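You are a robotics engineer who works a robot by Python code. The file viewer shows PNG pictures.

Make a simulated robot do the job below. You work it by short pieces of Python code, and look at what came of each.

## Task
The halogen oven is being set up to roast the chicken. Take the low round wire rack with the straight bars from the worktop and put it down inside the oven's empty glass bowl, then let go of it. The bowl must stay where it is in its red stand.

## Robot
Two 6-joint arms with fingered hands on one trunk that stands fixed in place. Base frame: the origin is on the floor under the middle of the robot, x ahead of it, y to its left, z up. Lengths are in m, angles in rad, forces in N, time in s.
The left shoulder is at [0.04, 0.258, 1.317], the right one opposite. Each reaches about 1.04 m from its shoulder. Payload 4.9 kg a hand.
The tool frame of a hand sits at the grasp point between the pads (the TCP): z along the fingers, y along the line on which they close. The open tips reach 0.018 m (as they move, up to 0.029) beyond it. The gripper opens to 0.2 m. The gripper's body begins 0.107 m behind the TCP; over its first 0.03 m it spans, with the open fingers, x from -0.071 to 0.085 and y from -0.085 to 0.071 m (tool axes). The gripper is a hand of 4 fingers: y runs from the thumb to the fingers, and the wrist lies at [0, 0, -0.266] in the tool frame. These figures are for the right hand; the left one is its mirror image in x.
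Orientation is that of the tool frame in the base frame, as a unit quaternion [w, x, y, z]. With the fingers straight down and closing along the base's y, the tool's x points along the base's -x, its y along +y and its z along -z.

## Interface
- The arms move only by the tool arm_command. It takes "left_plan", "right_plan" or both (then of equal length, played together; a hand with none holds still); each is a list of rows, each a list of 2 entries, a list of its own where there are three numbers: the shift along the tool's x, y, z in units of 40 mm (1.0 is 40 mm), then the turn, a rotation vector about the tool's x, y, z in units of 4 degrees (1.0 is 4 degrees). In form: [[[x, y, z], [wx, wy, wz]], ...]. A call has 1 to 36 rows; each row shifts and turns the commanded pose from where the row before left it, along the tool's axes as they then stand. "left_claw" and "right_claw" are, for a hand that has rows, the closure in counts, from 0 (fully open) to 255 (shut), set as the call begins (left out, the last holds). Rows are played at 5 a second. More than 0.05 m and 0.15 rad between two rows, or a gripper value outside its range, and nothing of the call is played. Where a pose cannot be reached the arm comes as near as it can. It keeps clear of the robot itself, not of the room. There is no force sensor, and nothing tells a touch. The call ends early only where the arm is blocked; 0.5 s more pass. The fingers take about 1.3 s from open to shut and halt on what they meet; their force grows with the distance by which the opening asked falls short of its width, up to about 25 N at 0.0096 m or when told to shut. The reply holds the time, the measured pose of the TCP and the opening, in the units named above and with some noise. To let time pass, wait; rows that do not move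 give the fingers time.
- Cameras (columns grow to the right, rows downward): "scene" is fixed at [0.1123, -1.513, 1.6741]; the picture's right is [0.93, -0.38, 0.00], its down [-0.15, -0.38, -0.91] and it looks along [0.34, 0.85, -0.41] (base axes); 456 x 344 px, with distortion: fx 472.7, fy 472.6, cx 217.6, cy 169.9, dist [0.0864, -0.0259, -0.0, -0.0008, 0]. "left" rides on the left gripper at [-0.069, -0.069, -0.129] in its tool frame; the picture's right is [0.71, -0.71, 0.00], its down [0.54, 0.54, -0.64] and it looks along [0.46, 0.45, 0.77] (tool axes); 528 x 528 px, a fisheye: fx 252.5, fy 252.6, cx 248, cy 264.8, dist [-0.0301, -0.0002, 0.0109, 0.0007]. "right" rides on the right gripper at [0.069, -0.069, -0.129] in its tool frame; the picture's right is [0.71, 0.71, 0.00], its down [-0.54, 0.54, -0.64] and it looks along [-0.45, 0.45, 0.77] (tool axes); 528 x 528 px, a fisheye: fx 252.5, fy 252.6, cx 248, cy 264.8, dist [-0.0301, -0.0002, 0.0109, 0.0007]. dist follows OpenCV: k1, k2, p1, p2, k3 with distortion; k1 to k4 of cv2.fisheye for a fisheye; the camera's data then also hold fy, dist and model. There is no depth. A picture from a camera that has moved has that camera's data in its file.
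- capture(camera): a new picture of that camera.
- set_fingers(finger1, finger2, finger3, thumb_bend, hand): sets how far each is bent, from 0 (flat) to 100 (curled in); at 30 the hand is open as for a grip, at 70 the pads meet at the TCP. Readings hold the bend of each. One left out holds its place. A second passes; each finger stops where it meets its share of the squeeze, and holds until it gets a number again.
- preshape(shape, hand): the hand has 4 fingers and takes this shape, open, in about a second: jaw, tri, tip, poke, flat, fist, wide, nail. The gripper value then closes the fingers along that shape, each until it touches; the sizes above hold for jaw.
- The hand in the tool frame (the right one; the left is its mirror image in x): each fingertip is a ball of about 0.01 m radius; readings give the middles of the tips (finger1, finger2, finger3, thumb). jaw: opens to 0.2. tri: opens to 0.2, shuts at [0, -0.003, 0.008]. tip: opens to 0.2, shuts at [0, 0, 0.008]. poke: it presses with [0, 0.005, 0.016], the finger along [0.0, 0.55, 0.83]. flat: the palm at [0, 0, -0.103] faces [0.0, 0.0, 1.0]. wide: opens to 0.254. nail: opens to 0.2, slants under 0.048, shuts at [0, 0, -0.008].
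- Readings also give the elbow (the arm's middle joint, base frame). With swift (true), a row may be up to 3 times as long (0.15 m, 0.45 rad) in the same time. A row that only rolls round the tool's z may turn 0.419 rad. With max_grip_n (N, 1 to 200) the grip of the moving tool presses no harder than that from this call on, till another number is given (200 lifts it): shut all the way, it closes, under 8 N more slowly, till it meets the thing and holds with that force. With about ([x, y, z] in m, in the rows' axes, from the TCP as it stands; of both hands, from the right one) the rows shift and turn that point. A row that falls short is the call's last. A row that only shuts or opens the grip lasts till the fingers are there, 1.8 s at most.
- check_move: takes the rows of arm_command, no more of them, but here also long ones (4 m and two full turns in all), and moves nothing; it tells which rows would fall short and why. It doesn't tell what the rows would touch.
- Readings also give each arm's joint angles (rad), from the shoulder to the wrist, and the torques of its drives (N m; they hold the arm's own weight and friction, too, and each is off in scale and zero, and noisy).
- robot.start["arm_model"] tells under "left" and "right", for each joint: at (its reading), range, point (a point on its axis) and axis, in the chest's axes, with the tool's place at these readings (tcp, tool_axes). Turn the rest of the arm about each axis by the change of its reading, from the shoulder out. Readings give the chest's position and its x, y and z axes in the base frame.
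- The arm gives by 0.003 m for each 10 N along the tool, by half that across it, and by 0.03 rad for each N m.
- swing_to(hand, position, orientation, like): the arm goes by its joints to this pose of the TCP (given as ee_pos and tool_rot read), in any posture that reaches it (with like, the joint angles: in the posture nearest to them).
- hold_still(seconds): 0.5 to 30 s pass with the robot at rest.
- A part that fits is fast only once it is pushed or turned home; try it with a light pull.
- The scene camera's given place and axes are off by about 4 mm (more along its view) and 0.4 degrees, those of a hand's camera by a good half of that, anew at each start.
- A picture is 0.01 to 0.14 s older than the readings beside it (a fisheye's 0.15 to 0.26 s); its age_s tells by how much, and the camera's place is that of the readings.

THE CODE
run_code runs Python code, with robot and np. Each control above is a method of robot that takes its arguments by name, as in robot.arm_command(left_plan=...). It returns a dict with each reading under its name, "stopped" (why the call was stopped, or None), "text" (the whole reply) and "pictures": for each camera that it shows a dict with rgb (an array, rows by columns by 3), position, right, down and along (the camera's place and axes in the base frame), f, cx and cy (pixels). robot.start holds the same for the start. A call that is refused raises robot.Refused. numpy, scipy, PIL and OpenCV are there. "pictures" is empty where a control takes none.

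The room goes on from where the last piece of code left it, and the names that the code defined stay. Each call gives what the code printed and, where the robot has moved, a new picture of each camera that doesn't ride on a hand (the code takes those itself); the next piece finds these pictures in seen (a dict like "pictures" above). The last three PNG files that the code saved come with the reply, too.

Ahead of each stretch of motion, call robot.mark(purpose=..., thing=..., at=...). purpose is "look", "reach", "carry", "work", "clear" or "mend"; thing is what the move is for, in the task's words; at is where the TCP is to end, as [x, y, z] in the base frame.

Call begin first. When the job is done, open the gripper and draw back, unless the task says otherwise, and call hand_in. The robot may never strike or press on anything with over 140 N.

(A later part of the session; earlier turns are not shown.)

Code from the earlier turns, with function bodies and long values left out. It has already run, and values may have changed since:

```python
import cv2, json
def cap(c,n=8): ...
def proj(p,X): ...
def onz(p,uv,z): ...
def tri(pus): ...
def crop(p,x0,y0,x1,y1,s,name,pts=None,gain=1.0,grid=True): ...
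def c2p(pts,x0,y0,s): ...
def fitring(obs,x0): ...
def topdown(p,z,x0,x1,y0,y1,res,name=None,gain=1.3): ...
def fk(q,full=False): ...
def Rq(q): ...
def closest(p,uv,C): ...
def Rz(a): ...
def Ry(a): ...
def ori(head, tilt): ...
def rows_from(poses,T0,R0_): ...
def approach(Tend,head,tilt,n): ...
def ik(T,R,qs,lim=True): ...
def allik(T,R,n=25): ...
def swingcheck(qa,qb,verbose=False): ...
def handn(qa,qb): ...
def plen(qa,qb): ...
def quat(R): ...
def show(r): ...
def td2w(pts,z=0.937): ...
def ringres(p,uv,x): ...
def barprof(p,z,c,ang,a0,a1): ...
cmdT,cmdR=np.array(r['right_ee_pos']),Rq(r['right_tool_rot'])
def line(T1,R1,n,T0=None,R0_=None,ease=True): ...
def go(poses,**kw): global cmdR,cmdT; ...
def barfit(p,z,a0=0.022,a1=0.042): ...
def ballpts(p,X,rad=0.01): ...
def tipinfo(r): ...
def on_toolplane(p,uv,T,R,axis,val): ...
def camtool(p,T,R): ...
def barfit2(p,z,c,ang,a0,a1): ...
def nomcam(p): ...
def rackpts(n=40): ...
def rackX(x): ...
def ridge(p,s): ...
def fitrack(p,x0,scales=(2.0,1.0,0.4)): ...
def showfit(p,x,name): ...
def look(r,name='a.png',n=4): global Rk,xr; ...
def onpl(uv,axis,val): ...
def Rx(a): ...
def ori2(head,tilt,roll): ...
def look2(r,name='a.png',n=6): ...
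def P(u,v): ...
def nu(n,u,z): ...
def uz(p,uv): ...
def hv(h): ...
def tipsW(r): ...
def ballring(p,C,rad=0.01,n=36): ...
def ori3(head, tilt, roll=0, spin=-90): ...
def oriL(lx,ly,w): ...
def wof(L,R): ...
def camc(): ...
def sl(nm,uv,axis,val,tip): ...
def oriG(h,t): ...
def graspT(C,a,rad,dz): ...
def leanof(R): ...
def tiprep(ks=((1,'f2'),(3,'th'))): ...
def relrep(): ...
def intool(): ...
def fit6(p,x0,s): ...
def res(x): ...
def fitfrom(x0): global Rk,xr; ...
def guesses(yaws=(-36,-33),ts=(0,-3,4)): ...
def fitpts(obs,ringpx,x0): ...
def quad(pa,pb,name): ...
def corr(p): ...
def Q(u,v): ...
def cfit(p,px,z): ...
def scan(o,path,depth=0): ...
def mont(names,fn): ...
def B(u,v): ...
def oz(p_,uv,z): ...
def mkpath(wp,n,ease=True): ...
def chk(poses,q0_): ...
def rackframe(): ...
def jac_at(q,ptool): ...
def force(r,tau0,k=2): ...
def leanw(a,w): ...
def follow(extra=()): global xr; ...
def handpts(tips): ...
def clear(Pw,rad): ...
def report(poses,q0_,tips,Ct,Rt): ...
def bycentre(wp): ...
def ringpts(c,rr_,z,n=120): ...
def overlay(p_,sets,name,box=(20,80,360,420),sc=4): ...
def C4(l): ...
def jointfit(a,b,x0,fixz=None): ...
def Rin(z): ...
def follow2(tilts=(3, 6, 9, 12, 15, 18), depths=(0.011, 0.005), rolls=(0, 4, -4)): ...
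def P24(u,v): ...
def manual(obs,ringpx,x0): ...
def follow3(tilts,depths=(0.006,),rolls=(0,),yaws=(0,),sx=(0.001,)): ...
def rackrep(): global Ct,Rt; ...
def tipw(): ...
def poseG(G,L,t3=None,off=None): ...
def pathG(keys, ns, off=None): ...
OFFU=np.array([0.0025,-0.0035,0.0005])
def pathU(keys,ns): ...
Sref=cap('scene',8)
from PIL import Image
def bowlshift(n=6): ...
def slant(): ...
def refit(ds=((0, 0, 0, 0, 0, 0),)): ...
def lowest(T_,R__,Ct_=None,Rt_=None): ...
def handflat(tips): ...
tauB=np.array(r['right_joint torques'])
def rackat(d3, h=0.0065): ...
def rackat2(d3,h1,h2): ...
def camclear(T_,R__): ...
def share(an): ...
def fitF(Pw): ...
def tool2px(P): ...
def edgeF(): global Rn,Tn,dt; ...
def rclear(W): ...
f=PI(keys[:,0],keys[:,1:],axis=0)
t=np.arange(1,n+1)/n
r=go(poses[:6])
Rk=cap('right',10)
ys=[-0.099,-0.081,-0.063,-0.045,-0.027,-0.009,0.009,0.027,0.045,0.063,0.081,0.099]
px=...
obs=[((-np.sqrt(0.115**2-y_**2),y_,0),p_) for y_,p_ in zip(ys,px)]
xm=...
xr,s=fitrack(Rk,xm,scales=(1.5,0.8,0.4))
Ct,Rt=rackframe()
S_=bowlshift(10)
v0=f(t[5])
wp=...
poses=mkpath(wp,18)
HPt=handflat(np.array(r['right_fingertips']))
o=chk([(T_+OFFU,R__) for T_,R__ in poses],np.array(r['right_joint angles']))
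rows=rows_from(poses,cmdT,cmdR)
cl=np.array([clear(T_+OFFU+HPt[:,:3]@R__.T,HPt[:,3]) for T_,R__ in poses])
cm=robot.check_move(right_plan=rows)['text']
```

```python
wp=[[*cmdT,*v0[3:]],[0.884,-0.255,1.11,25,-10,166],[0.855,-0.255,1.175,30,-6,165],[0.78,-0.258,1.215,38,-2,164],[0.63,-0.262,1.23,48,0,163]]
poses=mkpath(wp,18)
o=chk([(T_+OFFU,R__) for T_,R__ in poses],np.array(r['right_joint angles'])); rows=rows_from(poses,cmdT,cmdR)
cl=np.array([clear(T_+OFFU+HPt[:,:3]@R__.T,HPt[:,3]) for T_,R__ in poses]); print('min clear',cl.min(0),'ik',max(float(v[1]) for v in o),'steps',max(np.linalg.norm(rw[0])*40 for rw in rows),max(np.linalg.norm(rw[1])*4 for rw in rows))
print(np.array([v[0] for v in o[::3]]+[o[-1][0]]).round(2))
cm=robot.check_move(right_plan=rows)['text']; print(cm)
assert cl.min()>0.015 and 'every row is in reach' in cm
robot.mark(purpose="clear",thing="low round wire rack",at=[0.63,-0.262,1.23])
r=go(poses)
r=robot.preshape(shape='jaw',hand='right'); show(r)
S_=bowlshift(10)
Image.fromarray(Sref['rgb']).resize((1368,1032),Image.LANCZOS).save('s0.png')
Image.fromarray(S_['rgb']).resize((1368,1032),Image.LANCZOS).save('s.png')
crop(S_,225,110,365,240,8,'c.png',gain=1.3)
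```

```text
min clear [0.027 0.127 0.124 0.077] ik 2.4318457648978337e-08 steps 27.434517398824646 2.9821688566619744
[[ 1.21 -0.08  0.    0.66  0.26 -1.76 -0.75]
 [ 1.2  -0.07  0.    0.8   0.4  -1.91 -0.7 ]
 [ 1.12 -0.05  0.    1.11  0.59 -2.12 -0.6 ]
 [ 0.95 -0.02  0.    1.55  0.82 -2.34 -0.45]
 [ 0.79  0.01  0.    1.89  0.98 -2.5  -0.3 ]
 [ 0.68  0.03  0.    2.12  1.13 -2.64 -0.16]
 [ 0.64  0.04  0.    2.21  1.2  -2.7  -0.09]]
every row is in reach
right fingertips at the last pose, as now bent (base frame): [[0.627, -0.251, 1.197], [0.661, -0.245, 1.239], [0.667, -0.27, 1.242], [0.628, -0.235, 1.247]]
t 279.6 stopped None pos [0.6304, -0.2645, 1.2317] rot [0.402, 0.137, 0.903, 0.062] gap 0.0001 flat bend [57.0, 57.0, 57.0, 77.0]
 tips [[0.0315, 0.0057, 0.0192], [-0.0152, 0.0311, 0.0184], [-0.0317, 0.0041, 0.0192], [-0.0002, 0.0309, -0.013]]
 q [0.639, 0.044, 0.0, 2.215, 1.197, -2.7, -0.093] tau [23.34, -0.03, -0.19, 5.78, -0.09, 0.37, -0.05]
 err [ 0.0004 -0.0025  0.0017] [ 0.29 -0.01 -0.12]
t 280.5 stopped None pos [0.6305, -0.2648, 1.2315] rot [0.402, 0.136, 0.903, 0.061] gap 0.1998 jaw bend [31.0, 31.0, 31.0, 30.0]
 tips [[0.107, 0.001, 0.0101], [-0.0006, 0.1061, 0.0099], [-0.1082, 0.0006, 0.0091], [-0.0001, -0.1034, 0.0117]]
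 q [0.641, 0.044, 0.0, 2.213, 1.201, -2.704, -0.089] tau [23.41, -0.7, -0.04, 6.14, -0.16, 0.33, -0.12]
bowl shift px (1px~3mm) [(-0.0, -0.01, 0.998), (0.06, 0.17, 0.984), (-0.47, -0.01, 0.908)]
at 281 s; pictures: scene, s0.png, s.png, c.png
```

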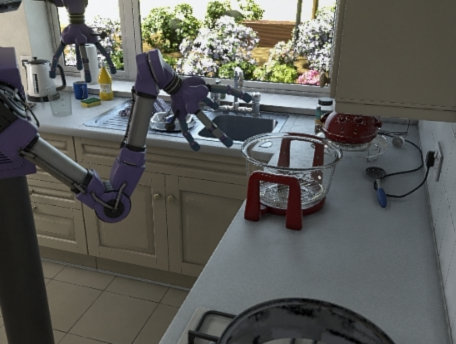

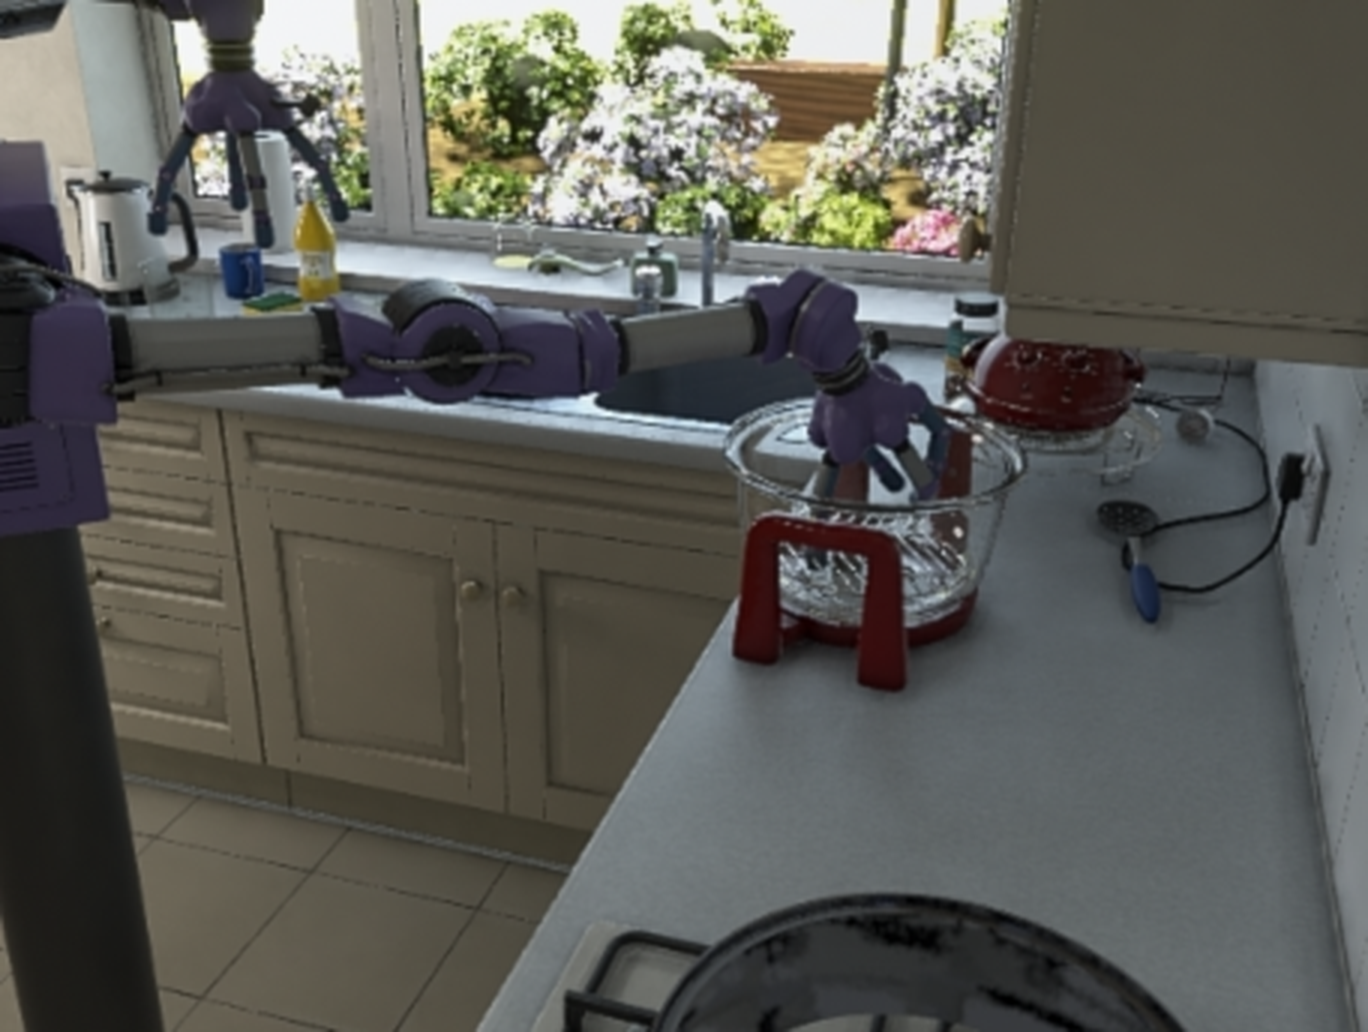

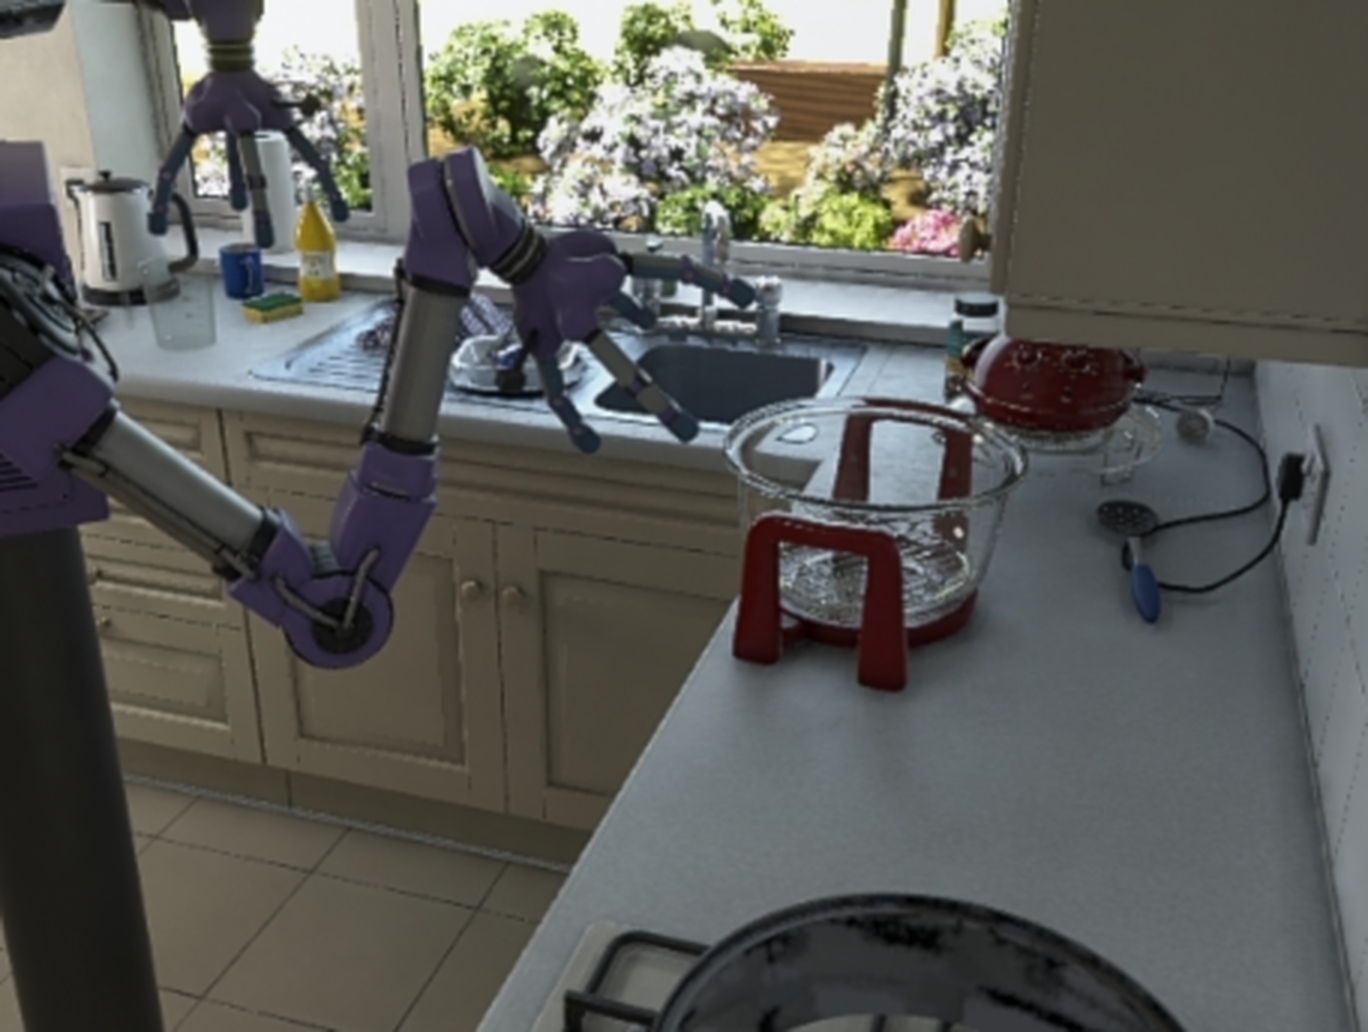

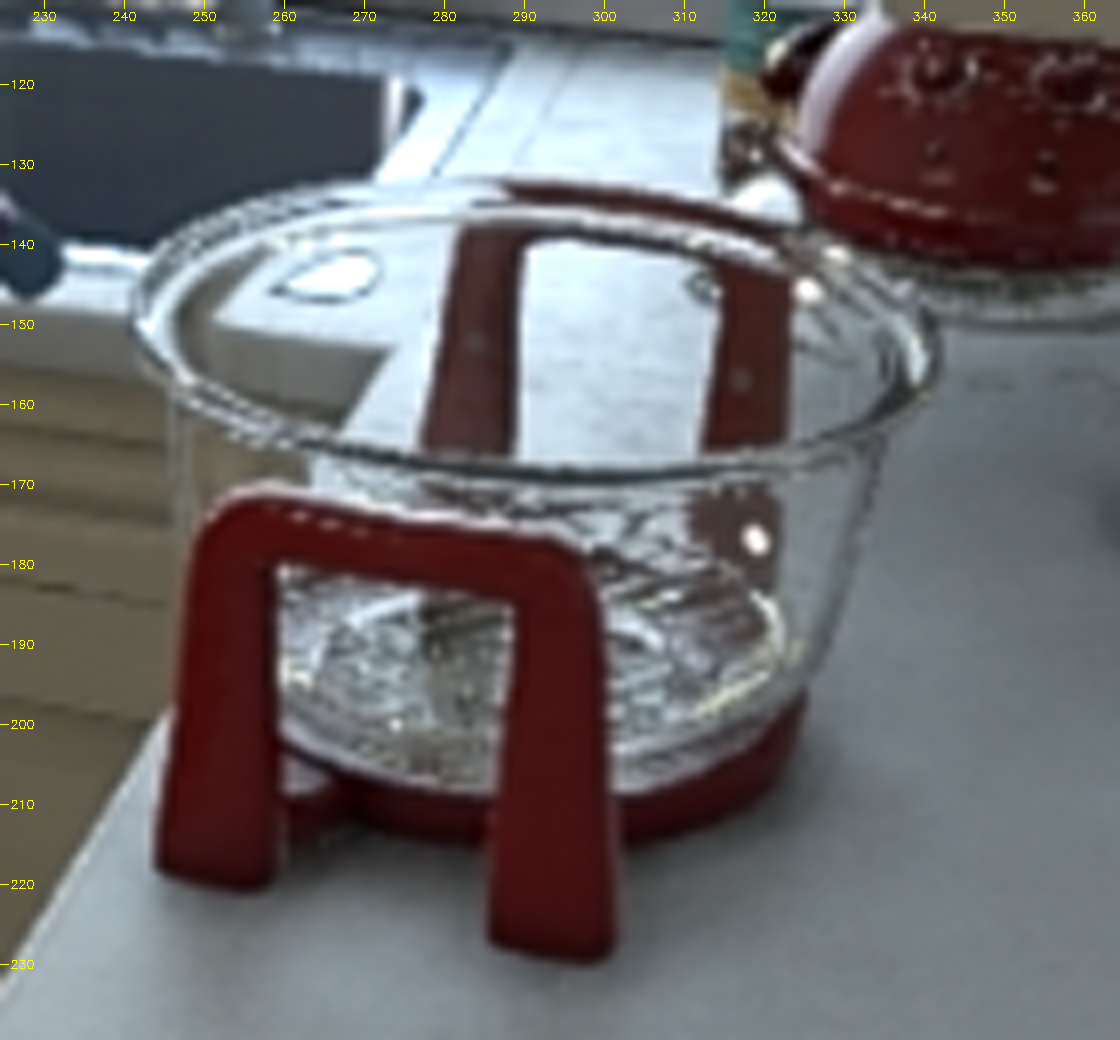

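```python
p0=robot.start['pictures']['scene']
a=cv2.cvtColor(p0['rgb'],cv2.COLOR_RGB2GRAY).astype(np.float32); b=cv2.cvtColor(S_['rgb'],cv2.COLOR_RGB2GRAY).astype(np.float32)
for nm,(x0,y0,x1,y1) in dict(standL=(240,200,260,226),standR=(282,210,304,234),rimL=(238,135,262,160),rimR=(325,140,346,166),lid=(322,110,390,155),spoon=(362,163,392,210)).items():
    M=np.eye(2,3,dtype=np.float32); cc,M=cv2.findTransformECC(a[y0:y1,x0:x1].copy(),b[y0:y1,x0:x1].copy(),M,cv2.MOTION_TRANSLATION,(3,100,1e-5),None,1); print(nm,M[:,2].round(2),round(cc,3))
both=np.concatenate([p0['rgb'][90:330,200:456],S_['rgb'][90:330,200:456]],1)
Image.fromarray(both).resize((1536,720),Image.LANCZOS).save('b.png')
Rk=cap('right',8); Image.fromarray(Rk['rgb']).resize((1267,1267),Image.LANCZOS).save('r.png')
```

```text
standL [ 0.   -0.07] 0.999
standR [ 0.03 -0.09] 0.997
rimL [0.08 0.06] 0.981
rimR [0.1  0.07] 0.982
lid [0.03 0.02] 0.997
spoon [-0.02 -0.02] 0.998
at 281 s; pictures: b.png, r.png
```

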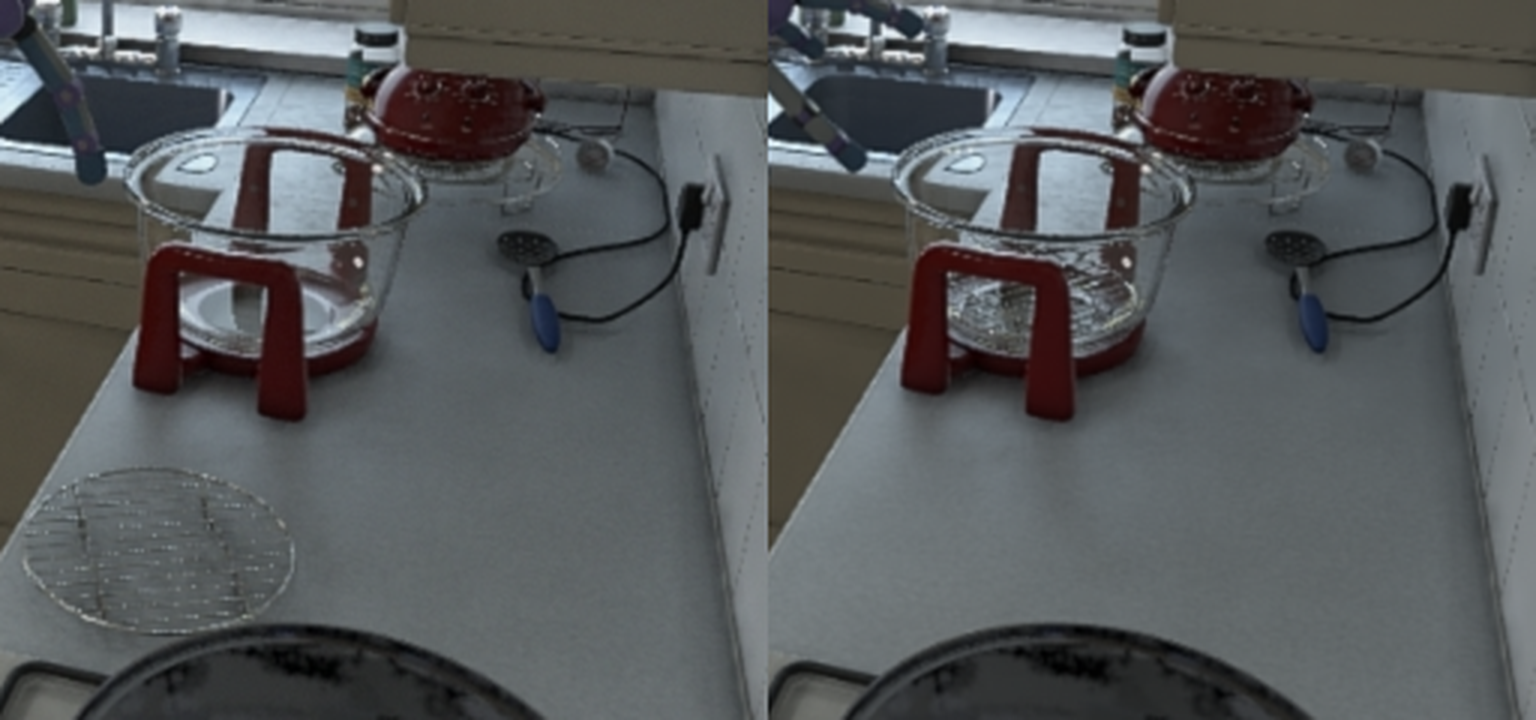

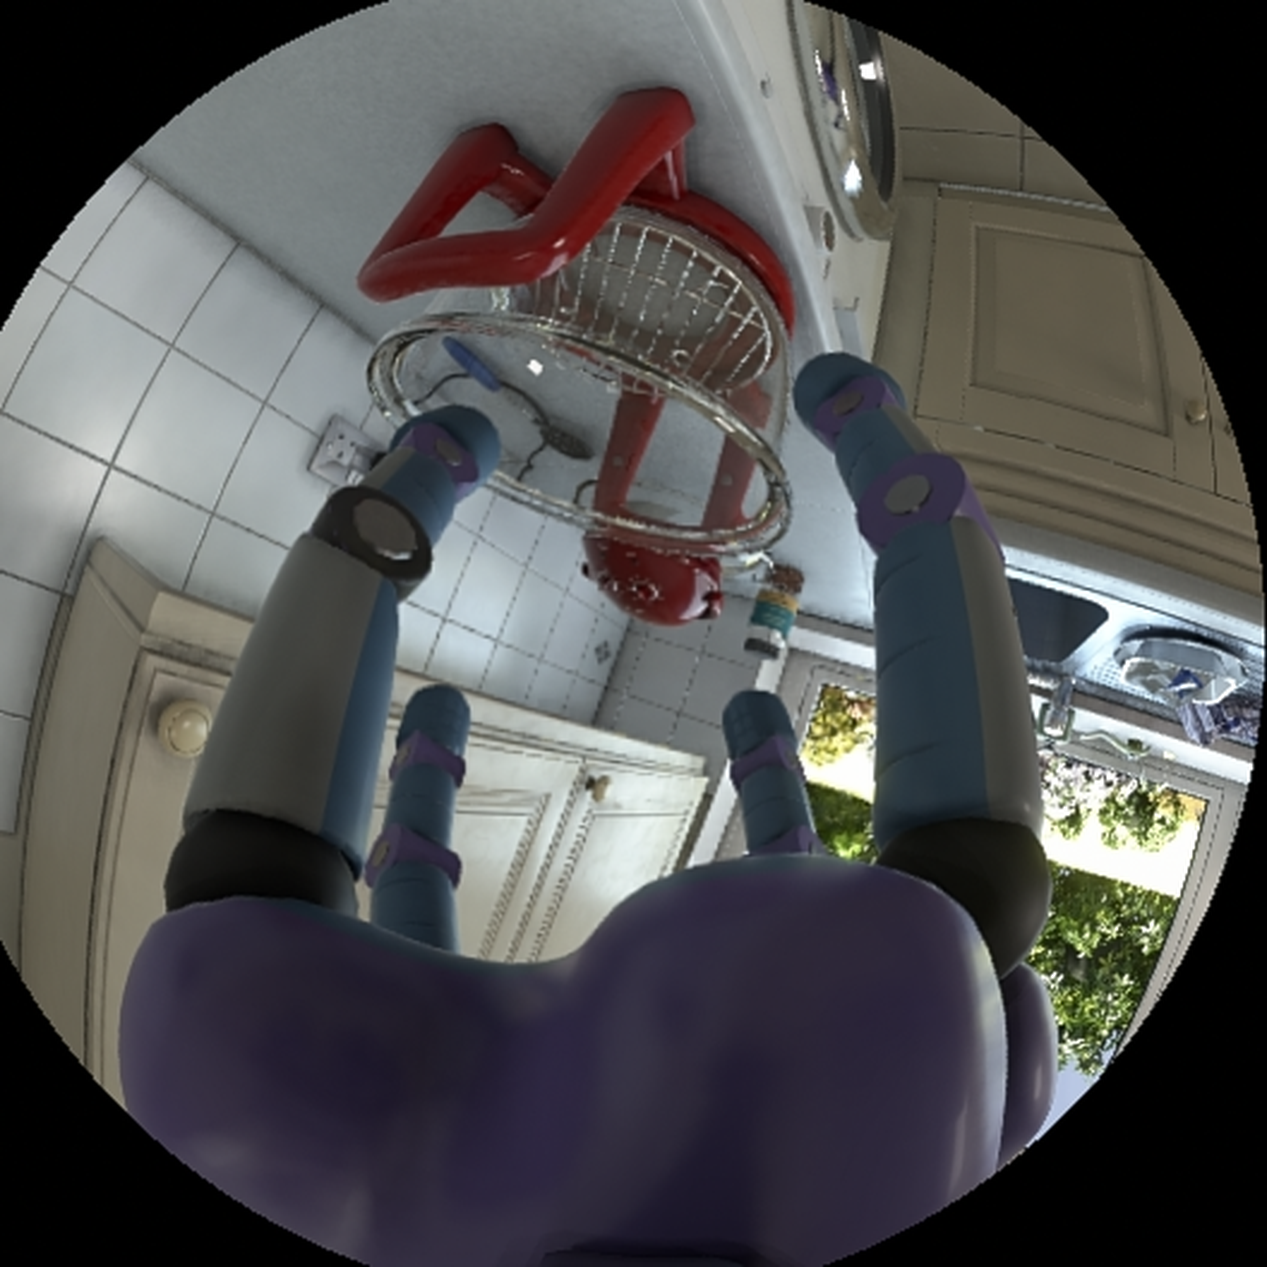

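Request:
hand_in()

```text
Handed in.
```

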